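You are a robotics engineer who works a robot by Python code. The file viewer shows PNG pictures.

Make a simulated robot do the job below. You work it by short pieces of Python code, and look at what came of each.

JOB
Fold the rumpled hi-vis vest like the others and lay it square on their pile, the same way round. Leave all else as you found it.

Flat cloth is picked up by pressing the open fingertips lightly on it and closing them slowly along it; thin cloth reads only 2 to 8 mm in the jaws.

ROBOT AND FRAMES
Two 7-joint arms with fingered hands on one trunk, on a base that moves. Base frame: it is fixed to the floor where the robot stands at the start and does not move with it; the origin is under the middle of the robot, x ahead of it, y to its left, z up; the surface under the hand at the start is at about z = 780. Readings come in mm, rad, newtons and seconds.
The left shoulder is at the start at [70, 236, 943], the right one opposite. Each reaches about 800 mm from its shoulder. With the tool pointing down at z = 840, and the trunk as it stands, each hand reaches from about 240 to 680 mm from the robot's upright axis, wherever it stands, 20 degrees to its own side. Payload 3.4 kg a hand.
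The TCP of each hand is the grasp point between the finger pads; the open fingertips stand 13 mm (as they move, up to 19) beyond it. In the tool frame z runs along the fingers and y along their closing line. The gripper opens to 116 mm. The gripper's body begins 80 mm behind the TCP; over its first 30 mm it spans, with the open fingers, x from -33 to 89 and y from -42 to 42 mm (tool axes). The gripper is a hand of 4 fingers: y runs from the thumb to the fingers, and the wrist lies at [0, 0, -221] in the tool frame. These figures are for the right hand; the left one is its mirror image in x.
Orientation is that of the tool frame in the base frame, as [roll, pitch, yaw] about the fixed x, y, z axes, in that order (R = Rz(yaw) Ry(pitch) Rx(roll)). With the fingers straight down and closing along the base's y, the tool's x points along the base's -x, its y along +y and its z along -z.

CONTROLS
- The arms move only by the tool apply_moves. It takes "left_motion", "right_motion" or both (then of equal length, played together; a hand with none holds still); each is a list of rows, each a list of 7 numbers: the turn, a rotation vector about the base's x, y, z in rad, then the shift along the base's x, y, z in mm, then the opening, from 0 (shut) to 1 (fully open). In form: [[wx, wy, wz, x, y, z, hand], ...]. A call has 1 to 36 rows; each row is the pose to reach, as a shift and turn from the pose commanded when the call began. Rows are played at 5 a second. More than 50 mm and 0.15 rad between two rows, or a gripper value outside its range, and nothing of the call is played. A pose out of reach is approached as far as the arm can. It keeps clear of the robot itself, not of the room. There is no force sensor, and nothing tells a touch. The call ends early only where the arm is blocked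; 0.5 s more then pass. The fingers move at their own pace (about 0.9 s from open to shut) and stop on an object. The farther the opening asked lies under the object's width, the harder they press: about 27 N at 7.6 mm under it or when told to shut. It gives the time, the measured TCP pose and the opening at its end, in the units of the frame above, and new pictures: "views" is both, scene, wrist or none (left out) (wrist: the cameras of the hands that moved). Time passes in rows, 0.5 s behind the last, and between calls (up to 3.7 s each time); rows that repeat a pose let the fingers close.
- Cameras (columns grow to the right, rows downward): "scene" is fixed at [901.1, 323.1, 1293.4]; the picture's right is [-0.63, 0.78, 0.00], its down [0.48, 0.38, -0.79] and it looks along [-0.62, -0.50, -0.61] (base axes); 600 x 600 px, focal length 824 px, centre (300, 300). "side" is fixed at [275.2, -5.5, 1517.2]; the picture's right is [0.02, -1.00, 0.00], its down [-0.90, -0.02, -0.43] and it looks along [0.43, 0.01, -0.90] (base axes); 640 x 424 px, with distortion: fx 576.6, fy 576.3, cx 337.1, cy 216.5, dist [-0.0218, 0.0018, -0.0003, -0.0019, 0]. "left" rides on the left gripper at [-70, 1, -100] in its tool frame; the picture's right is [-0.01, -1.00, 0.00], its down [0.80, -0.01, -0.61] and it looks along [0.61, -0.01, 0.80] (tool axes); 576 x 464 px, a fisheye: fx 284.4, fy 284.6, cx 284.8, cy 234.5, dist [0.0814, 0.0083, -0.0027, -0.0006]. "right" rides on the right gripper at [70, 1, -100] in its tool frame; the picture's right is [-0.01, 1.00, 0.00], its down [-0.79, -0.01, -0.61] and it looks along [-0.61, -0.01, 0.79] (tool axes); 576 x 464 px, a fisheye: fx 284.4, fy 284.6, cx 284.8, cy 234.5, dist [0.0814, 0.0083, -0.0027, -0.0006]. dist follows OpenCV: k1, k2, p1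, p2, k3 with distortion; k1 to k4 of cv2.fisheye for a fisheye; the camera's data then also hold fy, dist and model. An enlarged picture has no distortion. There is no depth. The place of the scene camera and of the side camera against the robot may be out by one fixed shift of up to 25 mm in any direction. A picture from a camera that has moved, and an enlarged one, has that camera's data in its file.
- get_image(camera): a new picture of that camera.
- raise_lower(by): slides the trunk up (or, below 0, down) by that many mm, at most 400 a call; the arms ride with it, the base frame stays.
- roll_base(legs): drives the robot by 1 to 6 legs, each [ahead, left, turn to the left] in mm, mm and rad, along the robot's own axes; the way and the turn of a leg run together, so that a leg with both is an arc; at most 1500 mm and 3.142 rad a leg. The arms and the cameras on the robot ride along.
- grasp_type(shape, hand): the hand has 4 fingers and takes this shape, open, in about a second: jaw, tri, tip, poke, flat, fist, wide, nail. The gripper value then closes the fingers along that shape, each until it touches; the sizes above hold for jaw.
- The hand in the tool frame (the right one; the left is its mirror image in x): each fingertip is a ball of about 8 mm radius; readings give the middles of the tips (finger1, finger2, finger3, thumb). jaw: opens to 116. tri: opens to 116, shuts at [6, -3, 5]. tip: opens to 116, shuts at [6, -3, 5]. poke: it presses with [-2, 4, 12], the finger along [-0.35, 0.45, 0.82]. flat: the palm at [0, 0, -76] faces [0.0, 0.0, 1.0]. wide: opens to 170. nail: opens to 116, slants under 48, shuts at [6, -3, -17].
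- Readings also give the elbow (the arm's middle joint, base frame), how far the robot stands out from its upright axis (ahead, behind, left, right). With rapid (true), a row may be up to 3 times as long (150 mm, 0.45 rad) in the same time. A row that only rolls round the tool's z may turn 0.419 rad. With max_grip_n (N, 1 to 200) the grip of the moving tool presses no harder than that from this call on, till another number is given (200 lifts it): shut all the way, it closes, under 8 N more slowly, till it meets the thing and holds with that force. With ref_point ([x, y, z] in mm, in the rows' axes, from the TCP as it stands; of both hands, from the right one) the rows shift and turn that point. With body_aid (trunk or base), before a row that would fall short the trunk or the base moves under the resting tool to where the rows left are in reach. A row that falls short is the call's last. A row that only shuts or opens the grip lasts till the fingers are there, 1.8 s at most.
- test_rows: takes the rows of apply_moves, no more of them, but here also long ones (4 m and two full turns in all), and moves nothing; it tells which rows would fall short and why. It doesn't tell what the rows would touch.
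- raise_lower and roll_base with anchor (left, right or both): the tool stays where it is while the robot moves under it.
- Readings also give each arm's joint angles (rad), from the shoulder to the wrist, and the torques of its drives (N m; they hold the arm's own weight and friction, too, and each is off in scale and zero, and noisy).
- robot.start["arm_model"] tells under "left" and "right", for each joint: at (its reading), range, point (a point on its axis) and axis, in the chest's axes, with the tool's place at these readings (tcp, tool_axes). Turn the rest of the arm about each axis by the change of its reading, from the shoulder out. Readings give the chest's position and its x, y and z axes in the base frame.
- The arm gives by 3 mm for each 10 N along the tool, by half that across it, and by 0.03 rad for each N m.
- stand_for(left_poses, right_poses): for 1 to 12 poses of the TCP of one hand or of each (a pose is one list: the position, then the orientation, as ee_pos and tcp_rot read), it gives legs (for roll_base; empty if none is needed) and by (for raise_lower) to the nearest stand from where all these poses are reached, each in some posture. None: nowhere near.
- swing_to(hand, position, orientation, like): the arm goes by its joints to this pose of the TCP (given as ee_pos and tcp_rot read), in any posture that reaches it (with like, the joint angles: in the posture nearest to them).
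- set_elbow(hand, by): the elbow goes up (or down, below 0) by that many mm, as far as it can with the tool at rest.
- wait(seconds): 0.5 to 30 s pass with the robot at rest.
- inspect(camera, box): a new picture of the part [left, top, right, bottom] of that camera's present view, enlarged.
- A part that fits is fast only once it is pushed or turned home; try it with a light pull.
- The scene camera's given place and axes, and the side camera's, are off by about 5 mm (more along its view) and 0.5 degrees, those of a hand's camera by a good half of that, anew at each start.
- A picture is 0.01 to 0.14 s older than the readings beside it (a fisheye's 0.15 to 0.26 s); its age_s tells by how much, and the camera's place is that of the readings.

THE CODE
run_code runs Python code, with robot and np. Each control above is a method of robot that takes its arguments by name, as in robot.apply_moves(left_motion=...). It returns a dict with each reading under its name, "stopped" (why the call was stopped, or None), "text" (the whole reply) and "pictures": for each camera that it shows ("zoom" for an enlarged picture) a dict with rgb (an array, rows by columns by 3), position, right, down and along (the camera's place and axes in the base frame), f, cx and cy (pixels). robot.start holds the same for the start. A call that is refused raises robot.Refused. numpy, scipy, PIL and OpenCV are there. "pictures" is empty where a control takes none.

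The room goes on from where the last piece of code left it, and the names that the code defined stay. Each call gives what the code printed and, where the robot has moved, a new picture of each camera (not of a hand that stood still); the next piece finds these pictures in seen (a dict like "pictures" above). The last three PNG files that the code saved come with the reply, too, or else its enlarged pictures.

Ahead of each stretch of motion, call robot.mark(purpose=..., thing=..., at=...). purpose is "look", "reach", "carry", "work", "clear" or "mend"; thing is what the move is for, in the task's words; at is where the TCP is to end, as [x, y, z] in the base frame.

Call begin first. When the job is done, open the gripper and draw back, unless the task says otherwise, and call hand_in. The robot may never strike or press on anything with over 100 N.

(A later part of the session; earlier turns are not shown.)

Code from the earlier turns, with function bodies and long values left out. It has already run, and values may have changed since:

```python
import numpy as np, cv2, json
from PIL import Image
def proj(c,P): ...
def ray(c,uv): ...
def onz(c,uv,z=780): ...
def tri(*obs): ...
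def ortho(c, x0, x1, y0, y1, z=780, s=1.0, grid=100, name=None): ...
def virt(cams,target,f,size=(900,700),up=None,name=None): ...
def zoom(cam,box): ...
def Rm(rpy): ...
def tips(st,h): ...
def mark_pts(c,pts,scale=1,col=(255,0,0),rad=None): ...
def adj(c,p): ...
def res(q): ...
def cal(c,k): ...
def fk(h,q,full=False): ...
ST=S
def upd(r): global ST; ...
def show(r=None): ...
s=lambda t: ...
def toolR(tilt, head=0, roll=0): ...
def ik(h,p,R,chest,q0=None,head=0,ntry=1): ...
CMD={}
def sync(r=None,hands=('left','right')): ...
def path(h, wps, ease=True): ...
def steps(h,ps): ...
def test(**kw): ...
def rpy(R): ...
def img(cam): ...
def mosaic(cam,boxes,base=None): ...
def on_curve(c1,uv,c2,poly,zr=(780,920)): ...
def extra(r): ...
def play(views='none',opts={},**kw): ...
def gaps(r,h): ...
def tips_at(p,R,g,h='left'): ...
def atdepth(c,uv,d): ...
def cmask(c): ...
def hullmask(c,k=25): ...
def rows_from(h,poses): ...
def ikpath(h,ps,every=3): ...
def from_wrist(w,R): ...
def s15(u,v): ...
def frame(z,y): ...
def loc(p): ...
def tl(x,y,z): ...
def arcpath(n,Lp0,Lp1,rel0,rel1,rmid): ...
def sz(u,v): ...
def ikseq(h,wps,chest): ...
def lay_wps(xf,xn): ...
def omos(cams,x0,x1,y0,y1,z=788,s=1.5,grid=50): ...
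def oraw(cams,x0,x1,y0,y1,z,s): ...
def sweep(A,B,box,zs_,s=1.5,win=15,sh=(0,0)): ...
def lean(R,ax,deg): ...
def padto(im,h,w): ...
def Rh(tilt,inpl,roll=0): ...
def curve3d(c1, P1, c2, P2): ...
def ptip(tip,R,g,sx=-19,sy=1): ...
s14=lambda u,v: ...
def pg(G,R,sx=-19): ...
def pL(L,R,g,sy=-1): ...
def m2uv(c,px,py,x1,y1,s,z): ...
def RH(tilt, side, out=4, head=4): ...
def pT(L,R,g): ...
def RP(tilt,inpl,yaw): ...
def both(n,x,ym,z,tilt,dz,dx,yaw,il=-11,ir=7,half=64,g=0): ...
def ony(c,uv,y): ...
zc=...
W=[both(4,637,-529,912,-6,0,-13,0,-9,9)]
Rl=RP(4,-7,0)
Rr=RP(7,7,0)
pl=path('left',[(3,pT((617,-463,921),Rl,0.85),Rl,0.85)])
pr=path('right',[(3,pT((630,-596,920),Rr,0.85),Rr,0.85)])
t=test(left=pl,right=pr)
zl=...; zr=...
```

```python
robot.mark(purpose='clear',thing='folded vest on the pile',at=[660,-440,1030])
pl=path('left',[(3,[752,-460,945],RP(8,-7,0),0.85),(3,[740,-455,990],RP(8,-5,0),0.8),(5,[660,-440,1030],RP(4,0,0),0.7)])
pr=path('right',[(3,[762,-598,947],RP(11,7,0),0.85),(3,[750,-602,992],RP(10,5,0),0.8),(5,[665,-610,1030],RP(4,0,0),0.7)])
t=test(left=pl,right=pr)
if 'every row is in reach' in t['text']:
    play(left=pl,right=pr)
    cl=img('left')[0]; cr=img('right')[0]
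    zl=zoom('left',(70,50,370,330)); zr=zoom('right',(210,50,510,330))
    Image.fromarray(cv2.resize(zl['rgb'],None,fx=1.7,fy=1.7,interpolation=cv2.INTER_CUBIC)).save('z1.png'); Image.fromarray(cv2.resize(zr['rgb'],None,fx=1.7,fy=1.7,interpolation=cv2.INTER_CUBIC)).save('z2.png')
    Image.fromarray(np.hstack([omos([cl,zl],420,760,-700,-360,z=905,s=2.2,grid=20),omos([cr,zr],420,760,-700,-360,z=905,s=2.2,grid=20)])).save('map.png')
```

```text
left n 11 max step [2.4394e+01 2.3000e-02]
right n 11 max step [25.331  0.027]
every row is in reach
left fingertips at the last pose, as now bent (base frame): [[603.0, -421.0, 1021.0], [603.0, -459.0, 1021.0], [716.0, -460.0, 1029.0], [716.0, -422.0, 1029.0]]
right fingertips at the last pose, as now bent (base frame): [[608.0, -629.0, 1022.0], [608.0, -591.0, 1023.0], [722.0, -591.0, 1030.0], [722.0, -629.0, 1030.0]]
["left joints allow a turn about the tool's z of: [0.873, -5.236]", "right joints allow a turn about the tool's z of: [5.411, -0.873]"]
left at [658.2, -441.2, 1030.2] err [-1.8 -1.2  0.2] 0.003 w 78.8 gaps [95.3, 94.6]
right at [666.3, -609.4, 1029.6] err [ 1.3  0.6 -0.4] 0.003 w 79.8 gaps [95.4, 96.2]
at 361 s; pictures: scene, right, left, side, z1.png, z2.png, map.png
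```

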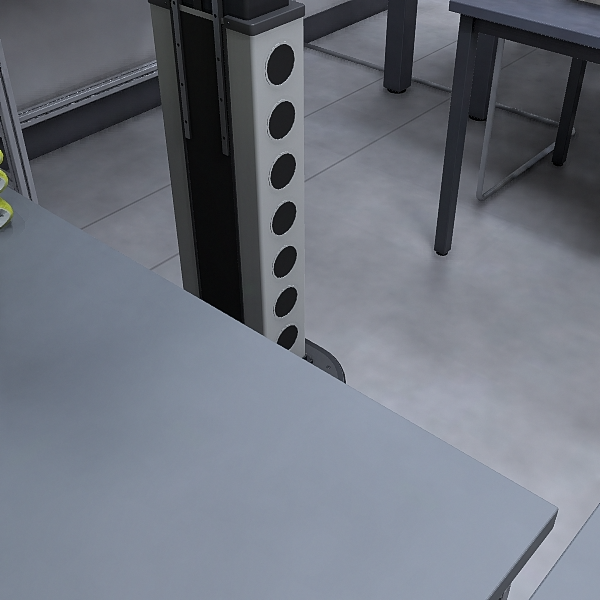

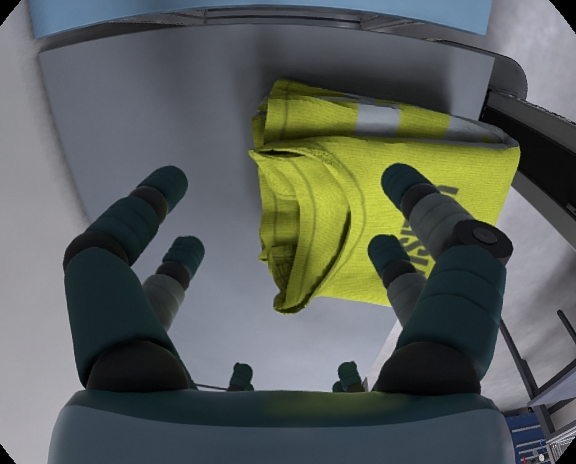

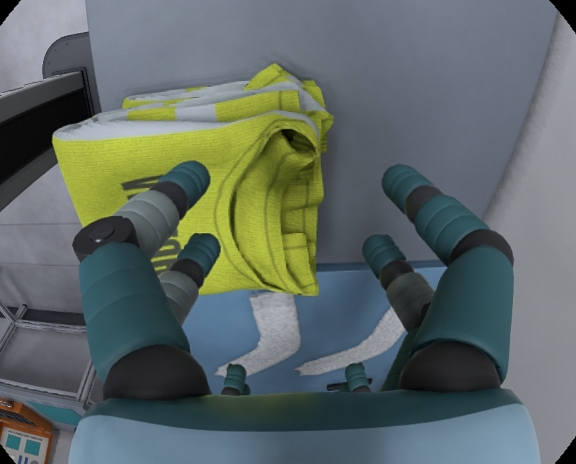

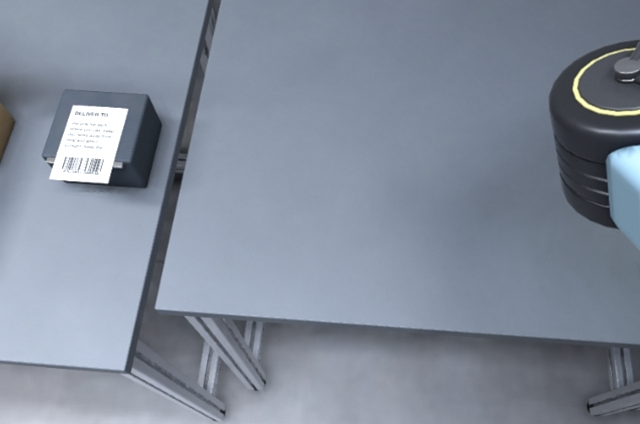

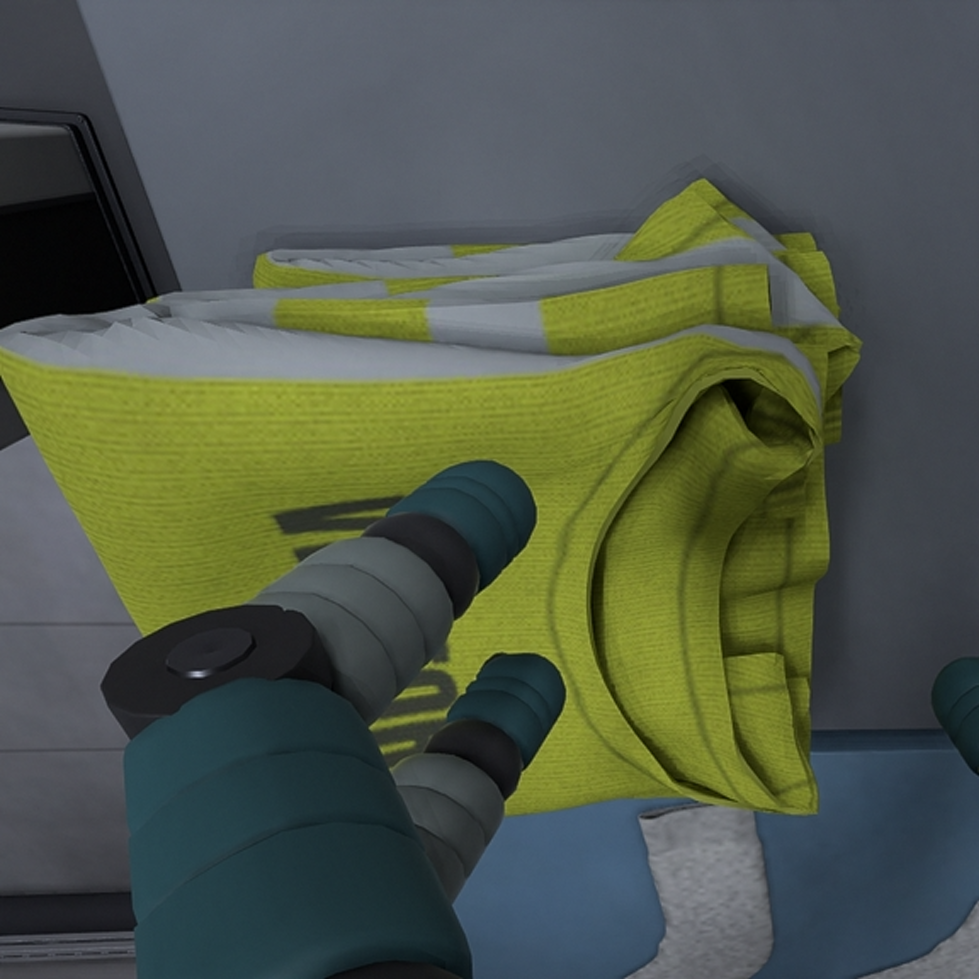

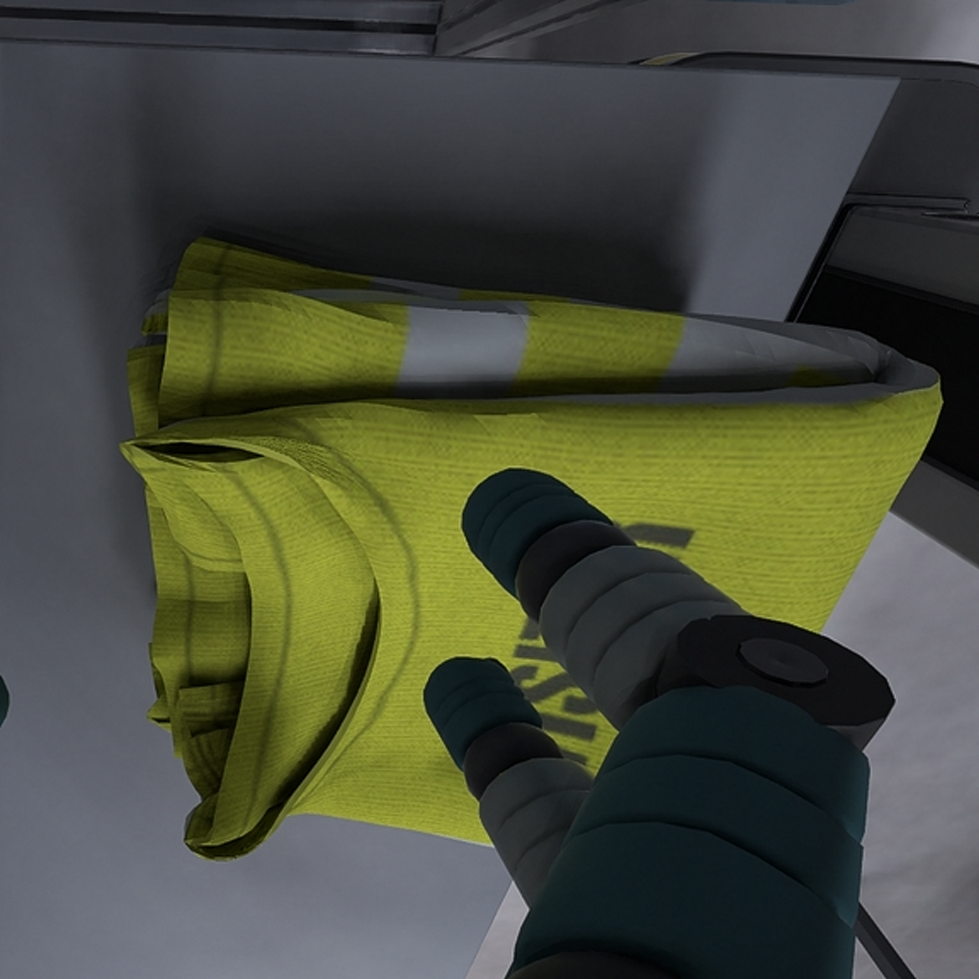

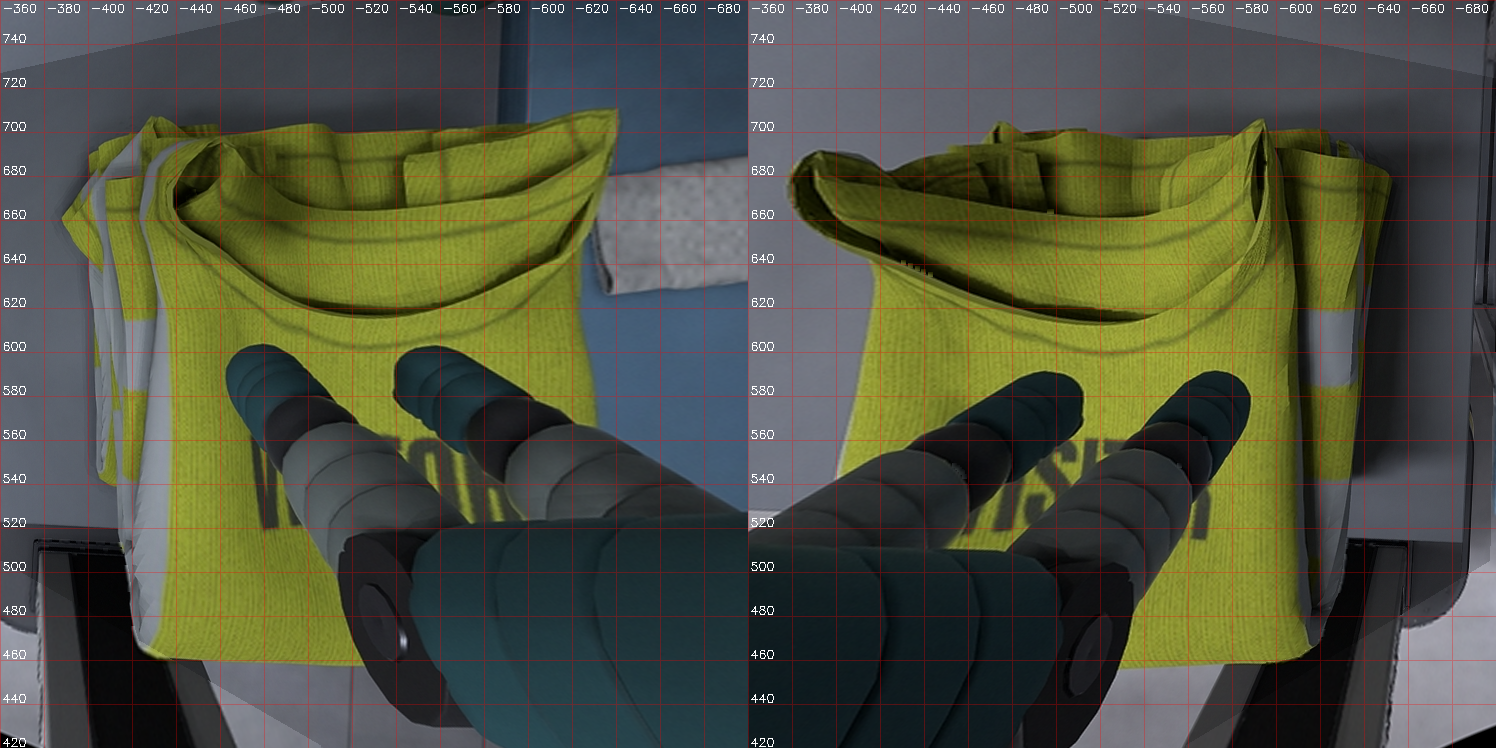

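```python
import inspect as _i
from PIL import Image
cl,rl=img('left'); cr,rr=img('right')
Image.fromarray(cl['rgb']).resize((1152,928),Image.LANCZOS).save('L.png')
Image.fromarray(cr['rgb']).resize((1152,928),Image.LANCZOS).save('R.png')
print(CMD)
print({k:v for k,v in ST.items() if k not in('pictures','text')})
```

```text
{'left': [array([ 660., -440., 1030.]), array([[ 1.67075555e-16, -9.97564050e-01,  6.97564737e-02],
       [-1.00000000e+00, -1.65991353e-16,  2.08166817e-17],
       [-6.93889390e-18, -6.97564737e-02, -9.97564050e-01]]), np.float64(0.7)], 'right': [array([ 665., -610., 1030.]), array([[ 1.66967135e-16, -9.97564050e-01,  6.97564737e-02],
       [-1.00000000e+00, -1.66099773e-16,  1.38777878e-17],
       [-6.93889390e-18, -6.97564737e-02, -9.97564050e-01]]), np.float64(0.7)]}
{'stopped': None, 'clock': 360.6, 'left_ee_pos': [658.2, -441.2, 1030.2], 'left_tcp_rot': [-3.073, -0.002, -1.573], 'left_grip_width': 78.8, 'left_shape': 'jaw', 'left_fingertips': [[-19.8, 47.3, 4.9], [19.1, 47.3, 5.2], [19.9, -47.3, 4.7], [-18.1, -48.0, 5.7]], 'left_joint angles': [1.063, 0.438, -1.117, 1.632, 1.052, -1.761, -2.072], 'left_joint torques': [14.21, -1.19, 5.28, 1.4, -0.05, -0.13, -0.02], 'left_elbow': [478.0, -190.0, 1196.1], 'right_ee_pos': [666.3, -609.4, 1029.6], 'right_tcp_rot': [-3.072, -0.003, -1.571], 'right_grip_width': 79.8, 'right_shape': 'jaw', 'right_fingertips': [[18.6, 47.7, 5.3], [-19.8, 47.9, 4.1], [-18.8, -48.3, 5.2], [18.1, -47.7, 4.7]], 'right_joint angles': [1.216, 0.449, -1.29, 1.552, 1.187, -1.641, -2.159], 'right_joint torques': [10.92, 0.4, 7.64, 2.65, -0.07, -0.1, 0.01], 'right_elbow': [457.2, -846.8, 1228.1], "left joints allow a turn about the tool's z of": [0.873, -5.236], "right joints allow a turn about the tool's z of": [5.411, -0.873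], 'trunk travel left (down, up)': [-818.0, 122.0], 'robot x, y, heading': [155.5, -497.5, -0.051], 'stands out': [579.0, 263.0, 401.0, 401.0], 'chest position': [163.3, -500.0, 1310.6], 'chest axes': [[0.9987, -0.0514, -0.0033], [0.0514, 0.9987, -0.0001], [0.0033, 0.0, 1.0]]}
at 361 s; pictures: L.png, R.png
```

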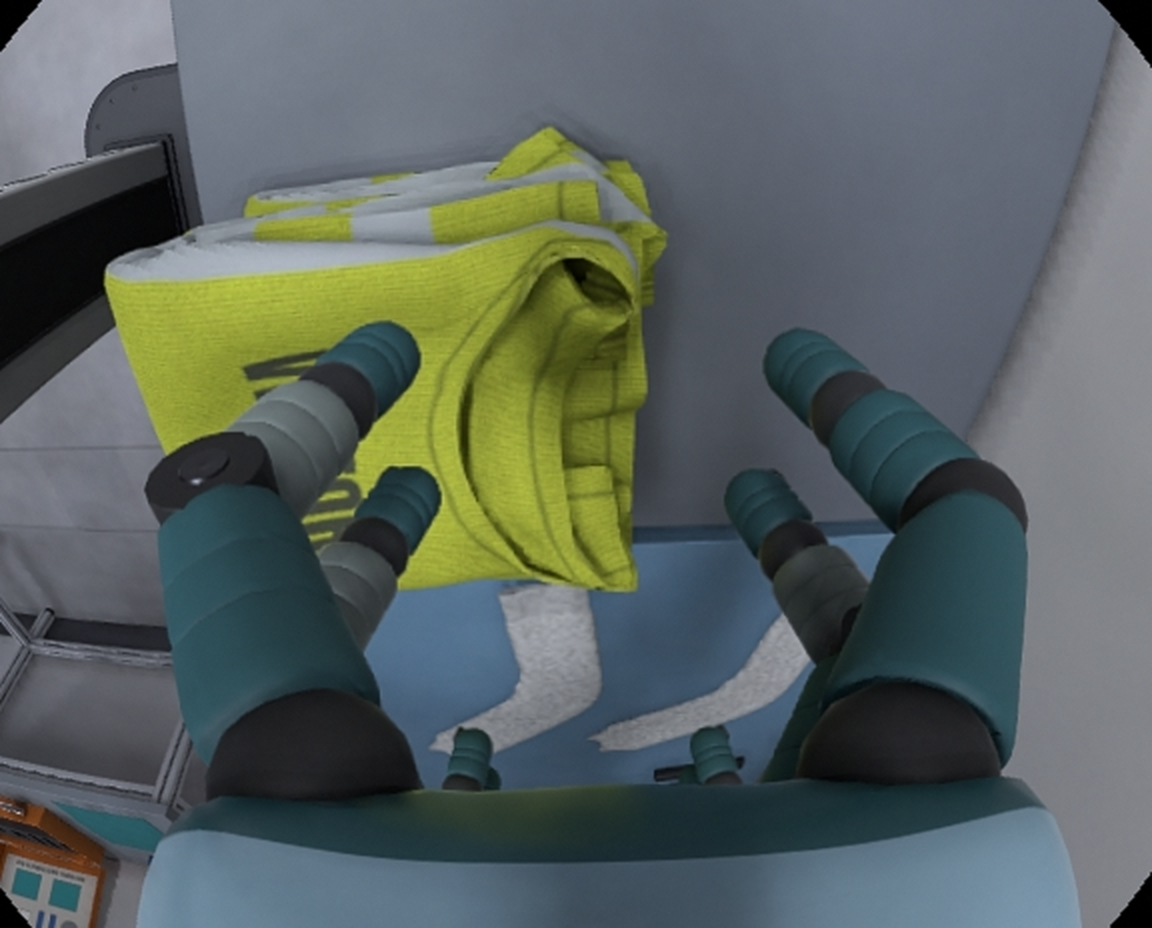

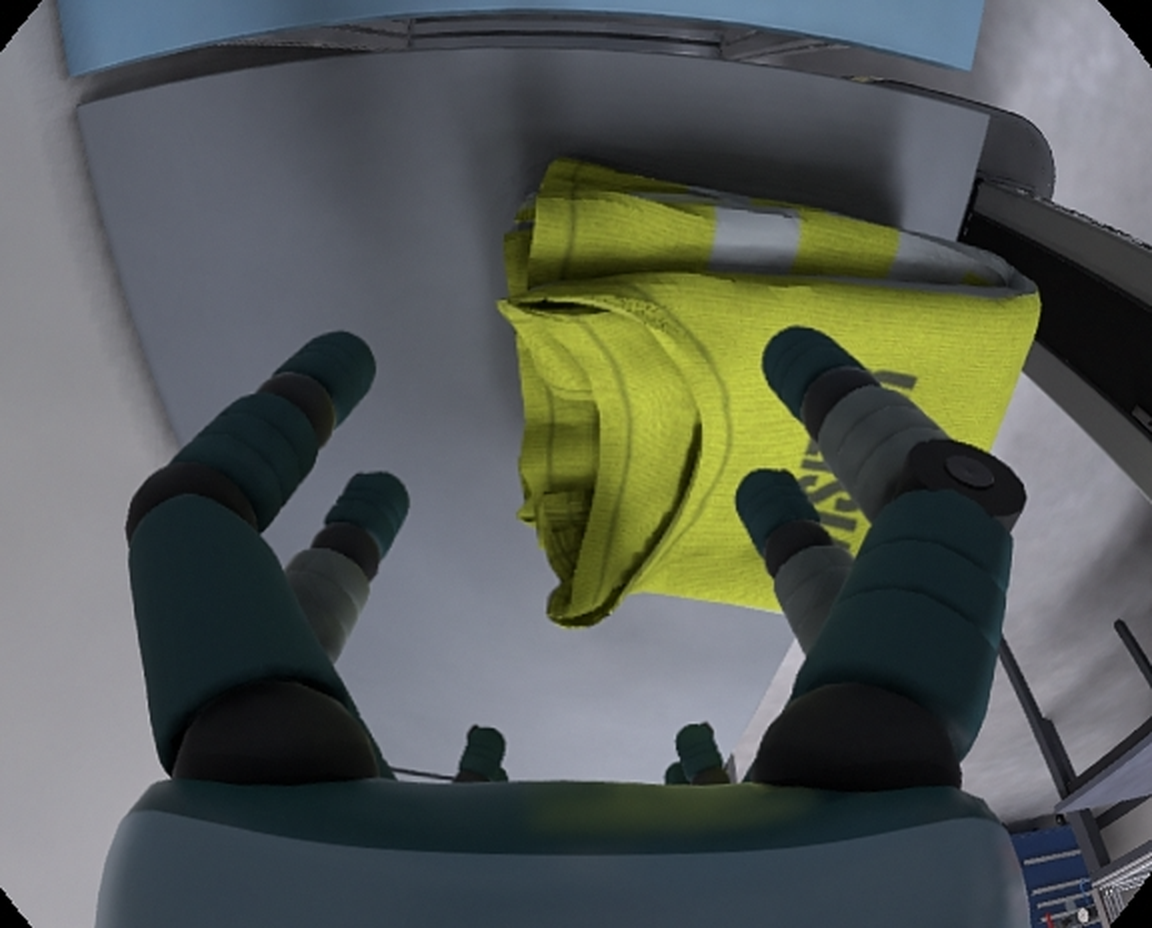

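```python
zl=zoom('left',[230,85,350,205])
zr=zoom('right',[240,225,340,325])
print(type(zl))
def rgbof(z):
    return z['rgb'] if isinstance(z,dict) and 'rgb' in z else z[0]['rgb']
Image.fromarray(rgbof(zl)).save('ZL.png'); Image.fromarray(rgbof(zr)).save('ZR.png')
print(rgbof(zl).shape, rgbof(zr).shape)
```

```text
<class 'dict'>
(576, 576, 3) (576, 576, 3)
at 361 s; pictures: ZL.png, ZR.png
```

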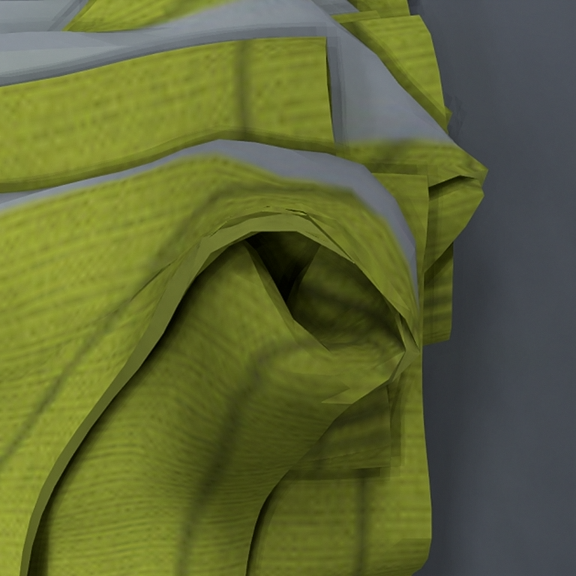

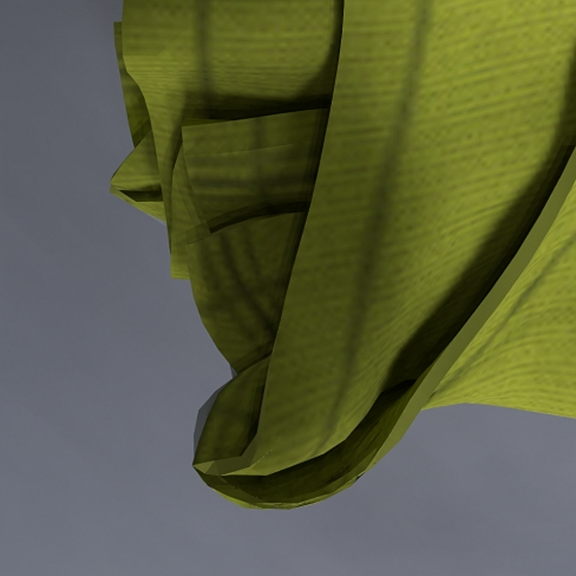

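```python
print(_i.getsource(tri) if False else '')
print(tri((zl,(413,352)),(zr,(194,466))))
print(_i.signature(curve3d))
# hem corner
for uvl,uvr in [((390,470),(185,126)),]:
    print(tri((zl,uvl),(zr,uvr)))
# top neckline edge
A=[(28,570),(40,495),(100,410),(160,315),(205,240),(270,214),(320,228),(380,275),(410,325),(413,352)]
B=[(574,165),(500,280),(440,365),(400,430),(370,468),(330,492),(290,506),(250,505),(215,490),(194,466)]
try:
    print(np.round(curve3d(zl,A,zr,B),1))
except Exception as e: print('err',e)
```

```text
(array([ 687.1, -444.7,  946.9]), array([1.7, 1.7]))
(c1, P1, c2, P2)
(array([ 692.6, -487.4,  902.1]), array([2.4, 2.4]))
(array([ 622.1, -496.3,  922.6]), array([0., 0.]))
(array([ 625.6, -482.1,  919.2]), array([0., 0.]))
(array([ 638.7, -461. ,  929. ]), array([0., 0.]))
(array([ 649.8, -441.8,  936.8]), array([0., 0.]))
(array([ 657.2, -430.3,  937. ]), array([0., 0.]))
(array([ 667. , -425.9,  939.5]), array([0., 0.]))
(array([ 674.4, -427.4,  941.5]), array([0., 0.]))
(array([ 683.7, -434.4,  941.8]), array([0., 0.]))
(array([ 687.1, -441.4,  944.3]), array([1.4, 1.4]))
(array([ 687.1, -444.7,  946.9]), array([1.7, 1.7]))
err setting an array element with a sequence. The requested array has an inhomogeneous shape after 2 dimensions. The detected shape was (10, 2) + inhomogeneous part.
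at 361 s; pictures: none, as the robot has not moved
```

```python
robot.mark(purpose='reach',thing="hi-vis vest's curled left shoulder strap",at=[664,-447,974])
R4=RP(4,0,0)
m=path('left',[(5,np.array([664,-447,974.]),R4,0.25)])
print(test(left=m))
r=play(left=m)
show()
cl2,_=img('left'); cr2,_=img('right')
zl2=zoom('left',[200,110,380,290]); zr2=zoom('right',[225,215,355,345])
Image.fromarray(cl2['rgb']).resize((1152,928),Image.LANCZOS).save('L.png')
Image.fromarray(zl2['rgb']).save('ZL.png'); Image.fromarray(zr2['rgb']).save('ZR.png')
print(tips(ST,'left'))
```

```text
left n 5 max step [16.747  0.   ]
every row is in reach
left fingertips at the last pose, as now bent (base frame): [[617.0, -428.0, 966.0], [617.0, -466.0, 966.0], [710.0, -467.0, 974.0], [711.0, -430.0, 973.0]]
{'stopped': None, 'text': 'every row is in reach\nleft fingertips at the last pose, as now bent (base frame): [[617.0, -428.0, 966.0], [617.0, -466.0, 966.0], [710.0, -467.0, 974.0], [711.0, -430.0, 973.0]]', 'every row is in reach': '', 'left fingertips at the last pose, as now bent (base frame)': [[617.0, -428.0, 966.0], [617.0, -466.0, 966.0], [710.0, -467.0, 974.0], [711.0, -430.0, 973.0]], 'pictures': {}}
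["left joints allow a turn about the tool's z of: [0.873, -5.061]"]
left at [662.9, -448.3, 974.7] err [-1.1 -1.3  0.7] 0.005 w 25.5 gaps [32.1, 28.5]
left [ 662.9 -448.3  974.7] [-3.074  0.    -1.575] w 25.5 q [ 1.    0.4  -1.18  1.53  0.98 -1.64 -2.1 ] elb [ 470. -197. 1179.]
right [ 666.1 -609.5 1030. ] [-3.072e+00 -3.000e-03 -1.569e+00] w 79.8 q [ 1.22  0.45 -1.29  1.55  1.19 -1.64 -2.16] elb [ 457. -847. 1228.]
base [155.4, -497.5, -0.051] chest [163.2, -500.2, 1310.6] t 362.3
[[ 648.85322402 -429.54078637  971.63895627]
 [ 649.01558159 -466.94179932  971.35990369]
 [ 677.38988404 -466.96107544  974.18277262]
 [ 680.89822097 -430.0754974   973.50771372]]
at 362 s; pictures: scene, left, side, L.png, ZL.png, ZR.png
```

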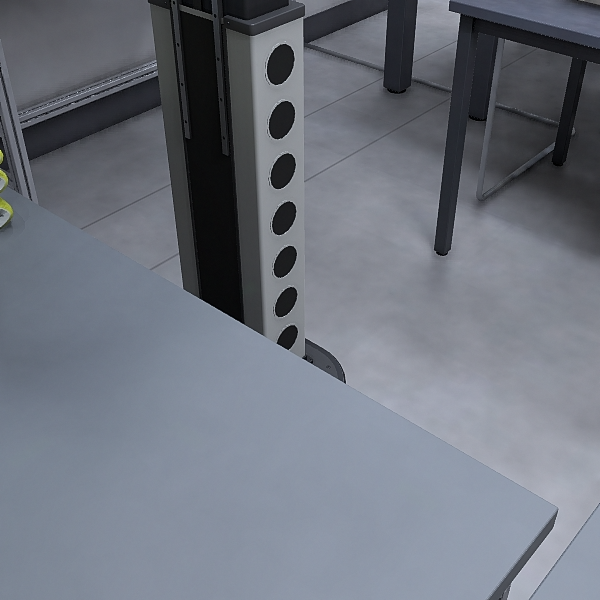

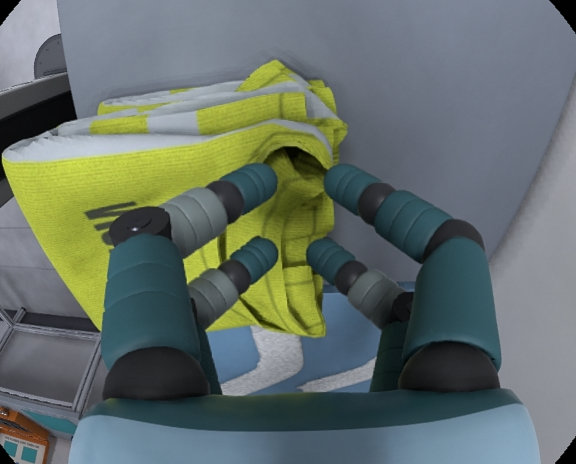

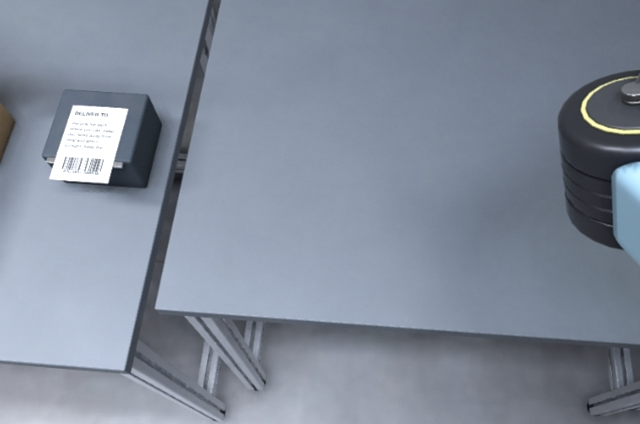

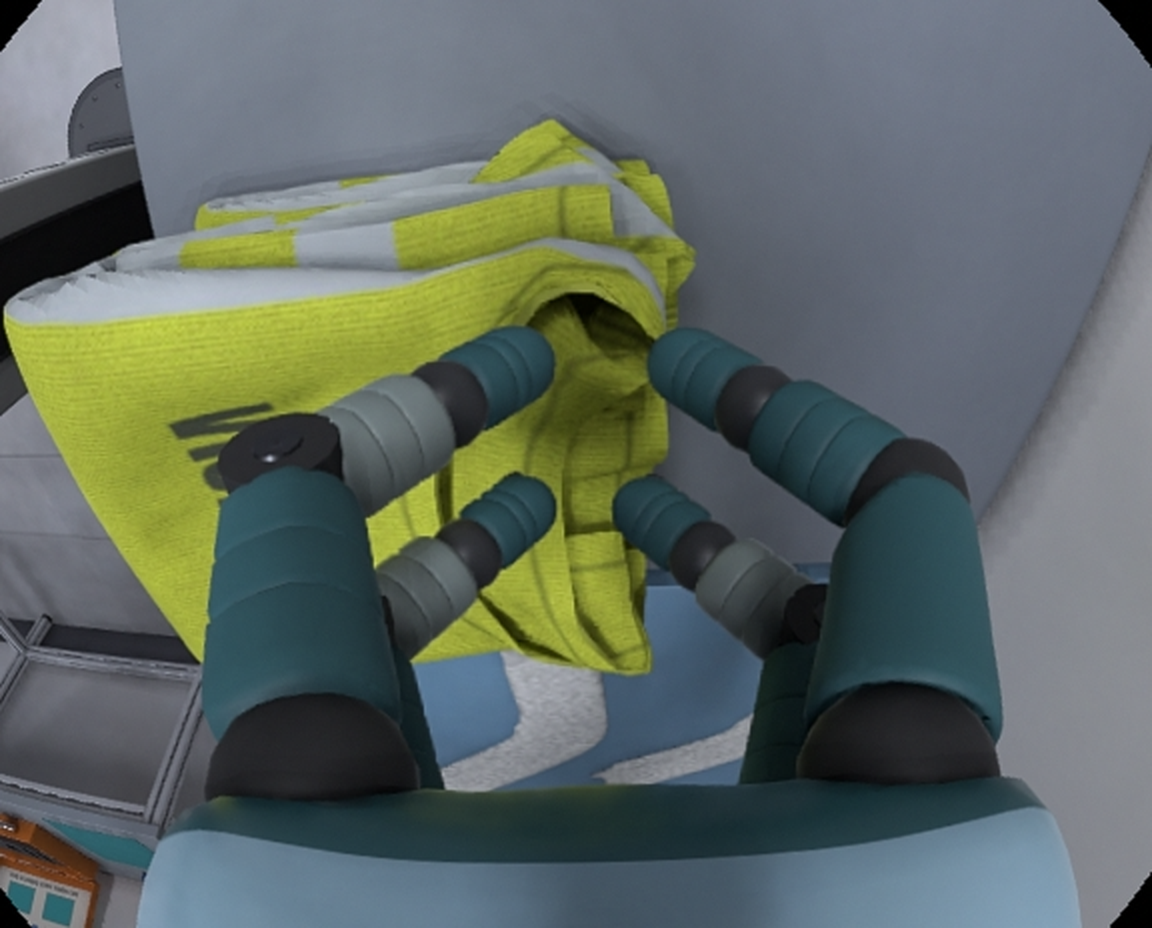

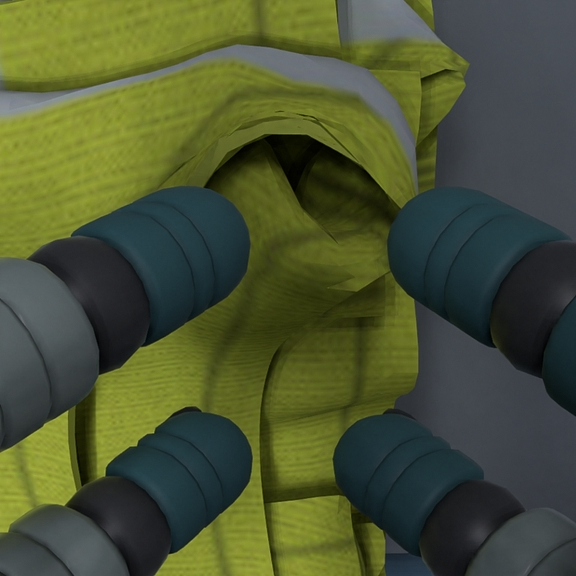

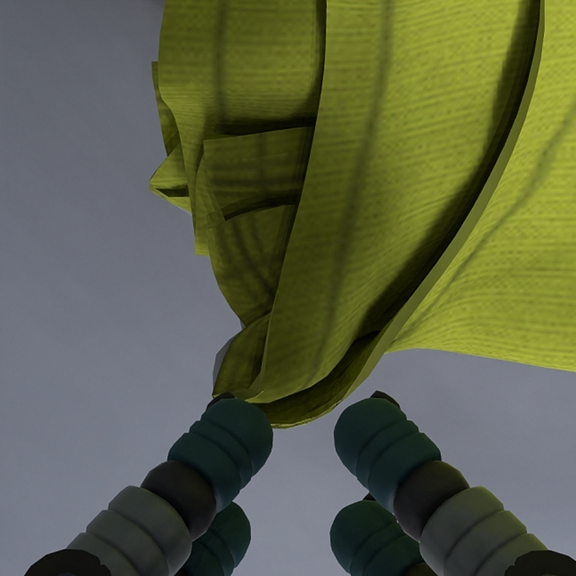

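```python
for n,a,b in [('arch top',(272,213),(284,115)),('band corner',(222,141),(239,45)),('band/yellow',(205,157),(222,62)),('hole V',(287,302),(297,195)),('hem corner',(328,38),(338,0)),('hem R',(390,470),(385,316)),('band end',(356,190),(362,94))]:
    print(n,tri((zl,a),(zl2,b)))
```

```text
arch top (array([ 667.7, -427.2,  934.3]), array([0., 0.]))
band corner (array([ 661.2, -422.8,  908. ]), array([0., 0.]))
band/yellow (array([ 657.8, -421.5,  923.8]), array([0.1, 0.1]))
hole V (array([ 669.8, -439.4,  938.9]), array([0., 0.]))
hem corner (array([ 662.8, -388.1, 1032.9]), array([1.1, 1.1]))
hem R (array([ 695.4, -487.6,  901.7]), array([0.4, 0.4]))
band end (array([ 680.5, -424. ,  934.3]), array([0., 0.]))
at 362 s; pictures: none, as the robot has not moved
```

```python
robot.mark(purpose='work',thing="smooth the hi-vis vest's left shoulder strap flat",at=[684,-452,931])
m=path('left',[(3,np.array([668,-443,948.]),R4,0.22),(4,np.array([684,-452,931.]),R4,0.22)])
t=test(left=m)
r=play(left=m)
show()
def look(tag=''):
    global cl2,cr2,zl2,zr2
    cl2,_=img('left'); cr2,_=img('right')
    zl2=zoom('left',[170,100,390,320]); zr2=zoom('right',[215,195,365,345])
    Image.fromarray(zl2['rgb']).save('ZL.png'); Image.fromarray(zr2['rgb']).save('ZR.png')
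look()
print(tips(ST,'left'))
```

```text
left n 7 max step [11.491  0.   ]
every row is in reach
left fingertips at the last pose, as now bent (base frame): [[669.0, -433.0, 928.0], [669.0, -471.0, 928.0], [697.0, -472.0, 930.0], [702.0, -435.0, 930.0]]
["left joints allow a turn about the tool's z of: [0.873, -5.236]"]
left at [683.0, -452.9, 931.3] err [-1.  -0.9  0.3] 0.006 w 27.0 gaps [41.4, 39.7]
left [ 683.  -452.9  931.3] [-3.076e+00 -1.000e-03 -1.575e+00] w 27.0 q [ 0.97  0.33 -1.21  1.35  0.94 -1.53 -2.18] elb [ 470. -217. 1170.]
right [ 666.1 -609.6 1030. ] [-3.072e+00 -3.000e-03 -1.569e+00] w 79.8 q [ 1.22  0.45 -1.29  1.55  1.19 -1.64 -2.16] elb [ 457. -847. 1228.]
base [155.4, -497.5, -0.051] chest [163.3, -500.4, 1310.6] t 364.1
[[ 662.55756884 -434.22037015  924.82246675]
 [ 663.62906193 -472.32410889  925.9436251 ]
 [ 703.23024274 -472.48777854  928.7453551 ]
 [ 703.79230934 -435.28990479  928.63458844]]
at 364 s; pictures: scene, left, side, ZL.png, ZR.png
```

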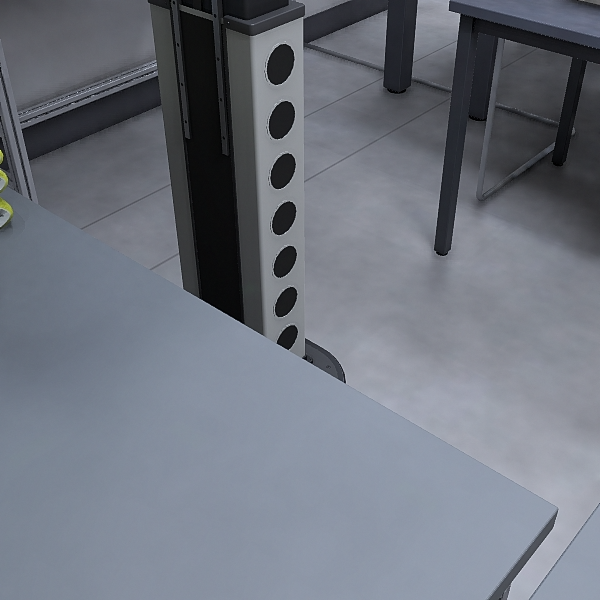

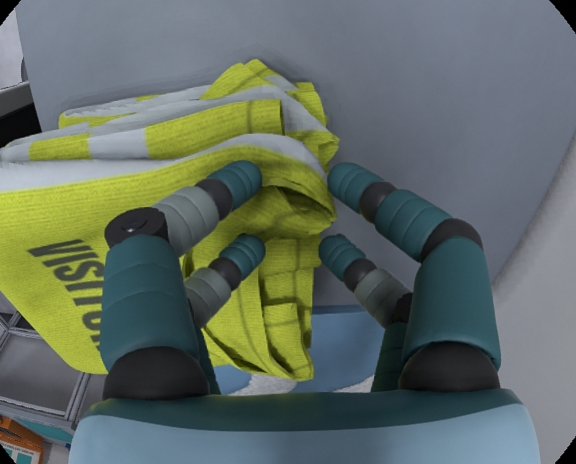

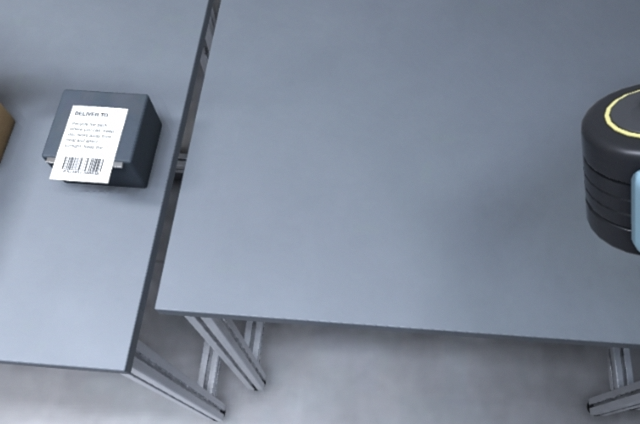

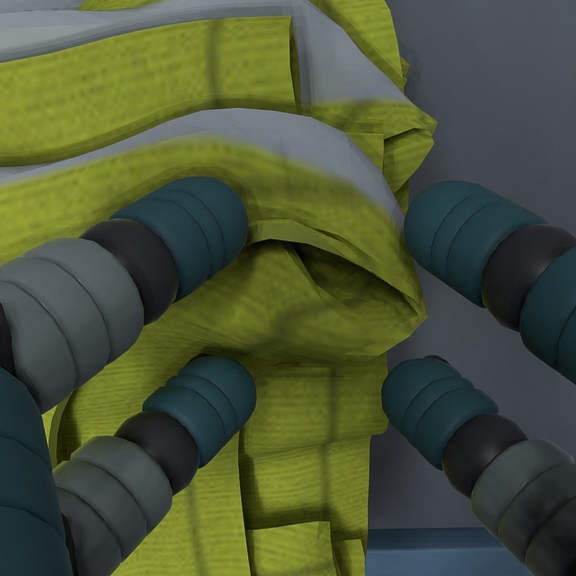

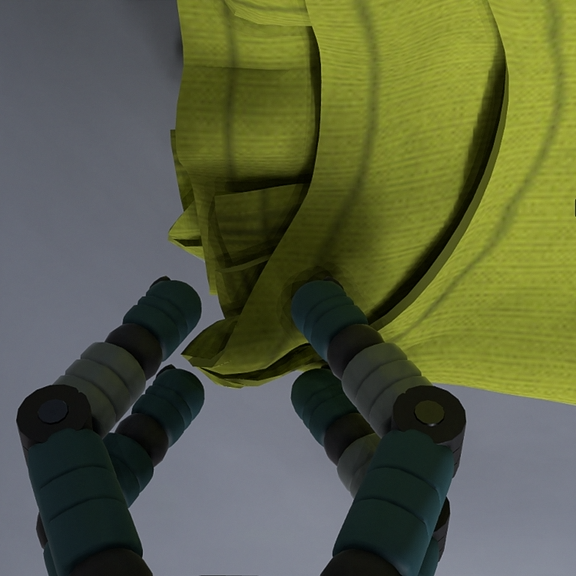

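```python
print(tri((zl2,(424,314)),(zr2,(182,355))))
c_before=cl2; cr_before=cr2
m=path('left',[(4,np.array([704,-455,933.]),R4,0.22)])
t=test(left=m)
r=play(left=m)
show()
look()
print(tips(ST,'left'))
a=cr_before['rgb'].astype(int); b=cr2['rgb'].astype(int)
Image.fromarray(np.hstack([cr_before['rgb'][60:360,220:540],cr2['rgb'][60:360,220:540]])).resize((1280,600),Image.LANCZOS).save('cmp.png')
```

```text
(array([ 701.6, -450.7,  930.9]), array([2.4, 2.4]))
left n 4 max step [6.986 0.   ]
every row is in reach
left fingertips at the last pose, as now bent (base frame): [[683.0, -436.0, 927.0], [683.0, -474.0, 928.0], [723.0, -475.0, 931.0], [724.0, -438.0, 931.0]]
["left joints allow a turn about the tool's z of: [0.873, -5.585]"]
left at [703.0, -456.4, 933.6] err [-1.  -1.4  0.6] 0.006 w 27.0 gaps [41.4, 39.7]
left [ 703.  -456.4  933.6] [-3.076e+00 -1.000e-03 -1.575e+00] w 27.0 q [ 1.01  0.28 -1.2   1.23  0.95 -1.52 -2.24] elb [ 476. -230. 1175.]
right [ 666.2 -609.7 1029.9] [-3.072e+00 -3.000e-03 -1.569e+00] w 79.8 q [ 1.22  0.45 -1.29  1.55  1.19 -1.64 -2.16] elb [ 457. -847. 1228.]
base [155.4, -497.5, -0.051] chest [164.0, -501.5, 1311.3] t 365.2
[[ 682.55756884 -437.72037015  927.12246675]
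 [ 683.62906193 -475.82410889  928.2436251 ]
 [ 723.23024274 -475.98777854  931.0453551 ]
 [ 723.79230934 -438.78990479  930.93458844]]
at 365 s; pictures: scene, left, side, ZL.png, ZR.png, cmp.png
```

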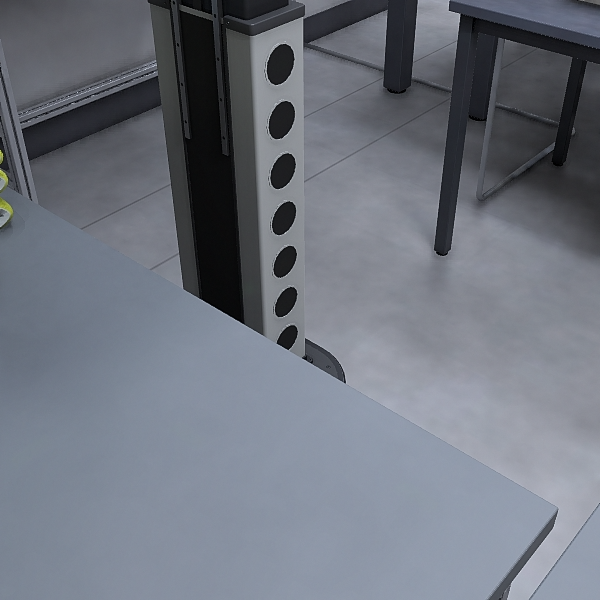

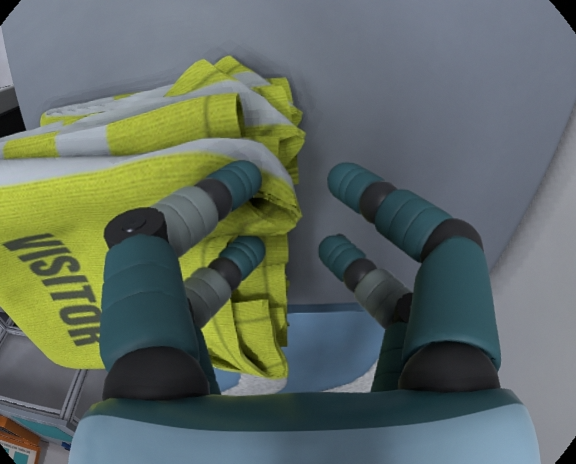

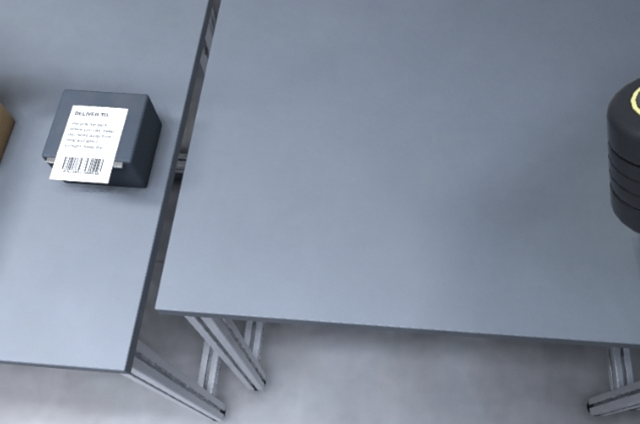

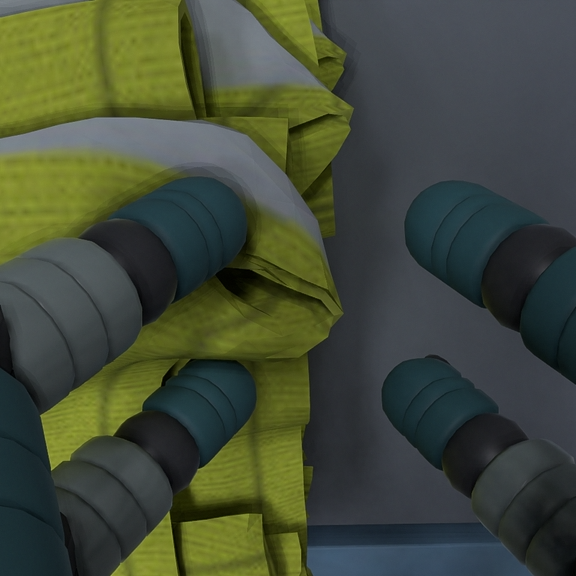

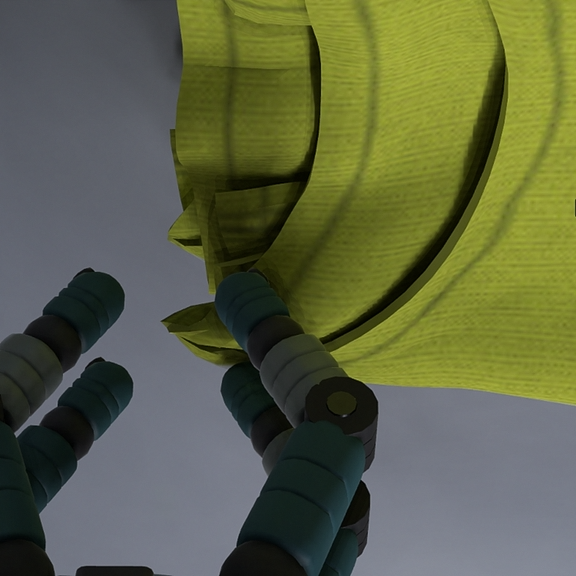

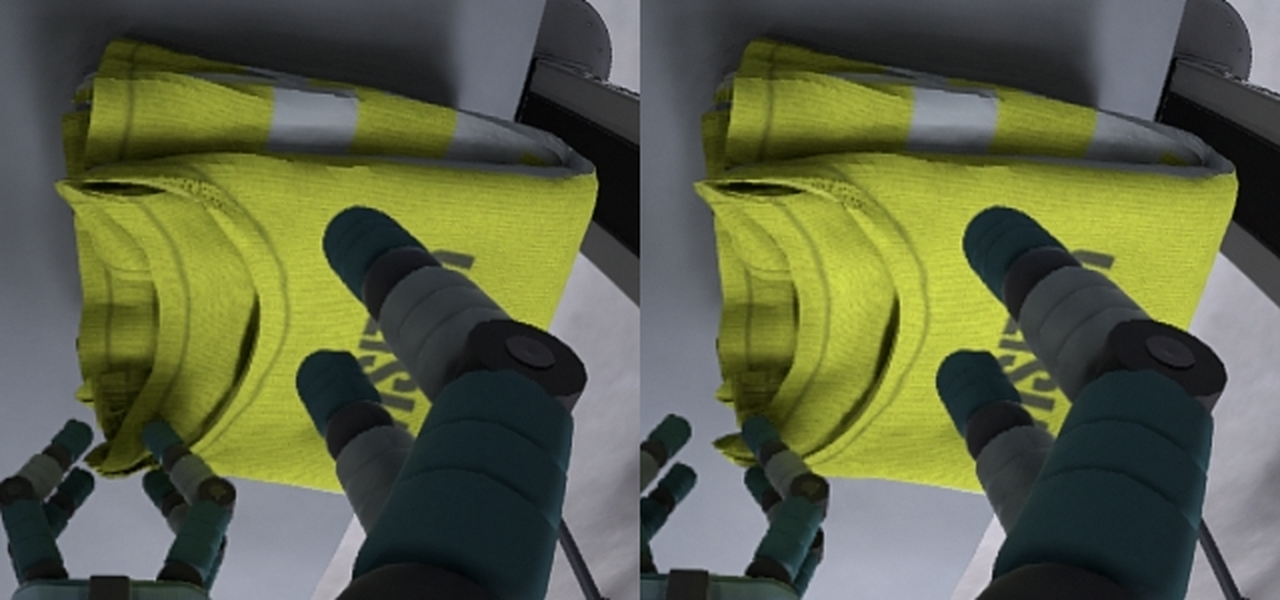

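```python
print(tri((zl2,(340,313)),(zr2,(161,321))))
m=path('left',[(4,np.array([722,-455,927.]),R4,0.22),(3,np.array([736,-452,950.]),R4,0.22),(5,np.array([700,-440,1030.]),R4,0.7)])
t=test(left=m)
if 'every row is in reach' in t['text']:
    r=play(left=m)
    show()
    cl2,_=img('left'); cr2,_=img('right')
    zl2=zoom('left',[150,70,330,250]); zr2=zoom('right',[215,195,365,345])
    Image.fromarray(zl2['rgb']).save('ZL.png'); Image.fromarray(zr2['rgb']).save('ZR.png')
    Image.fromarray(cr2['rgb']).resize((1152,928),Image.LANCZOS).save('R.png')
```

```text
(array([ 708.4, -459.7,  925.9]), array([2.8, 2.8]))
left n 12 max step [24.001  0.   ]
every row is in reach
left fingertips at the last pose, as now bent (base frame): [[679.0, -421.0, 1024.0], [679.0, -459.0, 1025.0], [719.0, -460.0, 1028.0], [720.0, -423.0, 1028.0]]
["left joints allow a turn about the tool's z of: [0.873, -5.585]"]
left at [697.5, -439.8, 1029.9] err [-2.5  0.2 -0.1] 0.004 w 80.0 gaps [96.0, 95.9]
left [ 697.5 -439.8 1029.9] [-3.073e+00 -1.000e-03 -1.574e+00] w 80.0 q [ 1.11  0.37 -1.11  1.43  1.04 -1.73 -2.19] elb [ 488. -205. 1205.]
right [ 666.2 -609.6 1029.9] [-3.074e+00 -1.000e-03 -1.569e+00] w 79.8 q [ 1.22  0.45 -1.29  1.55  1.19 -1.64 -2.16] elb [ 457. -847. 1228.]
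base [155.4, -497.5, -0.051] chest [163.9, -501.3, 1311.3] t 368.1
at 368 s; pictures: scene, left, side, ZL.png, ZR.png, R.png
```

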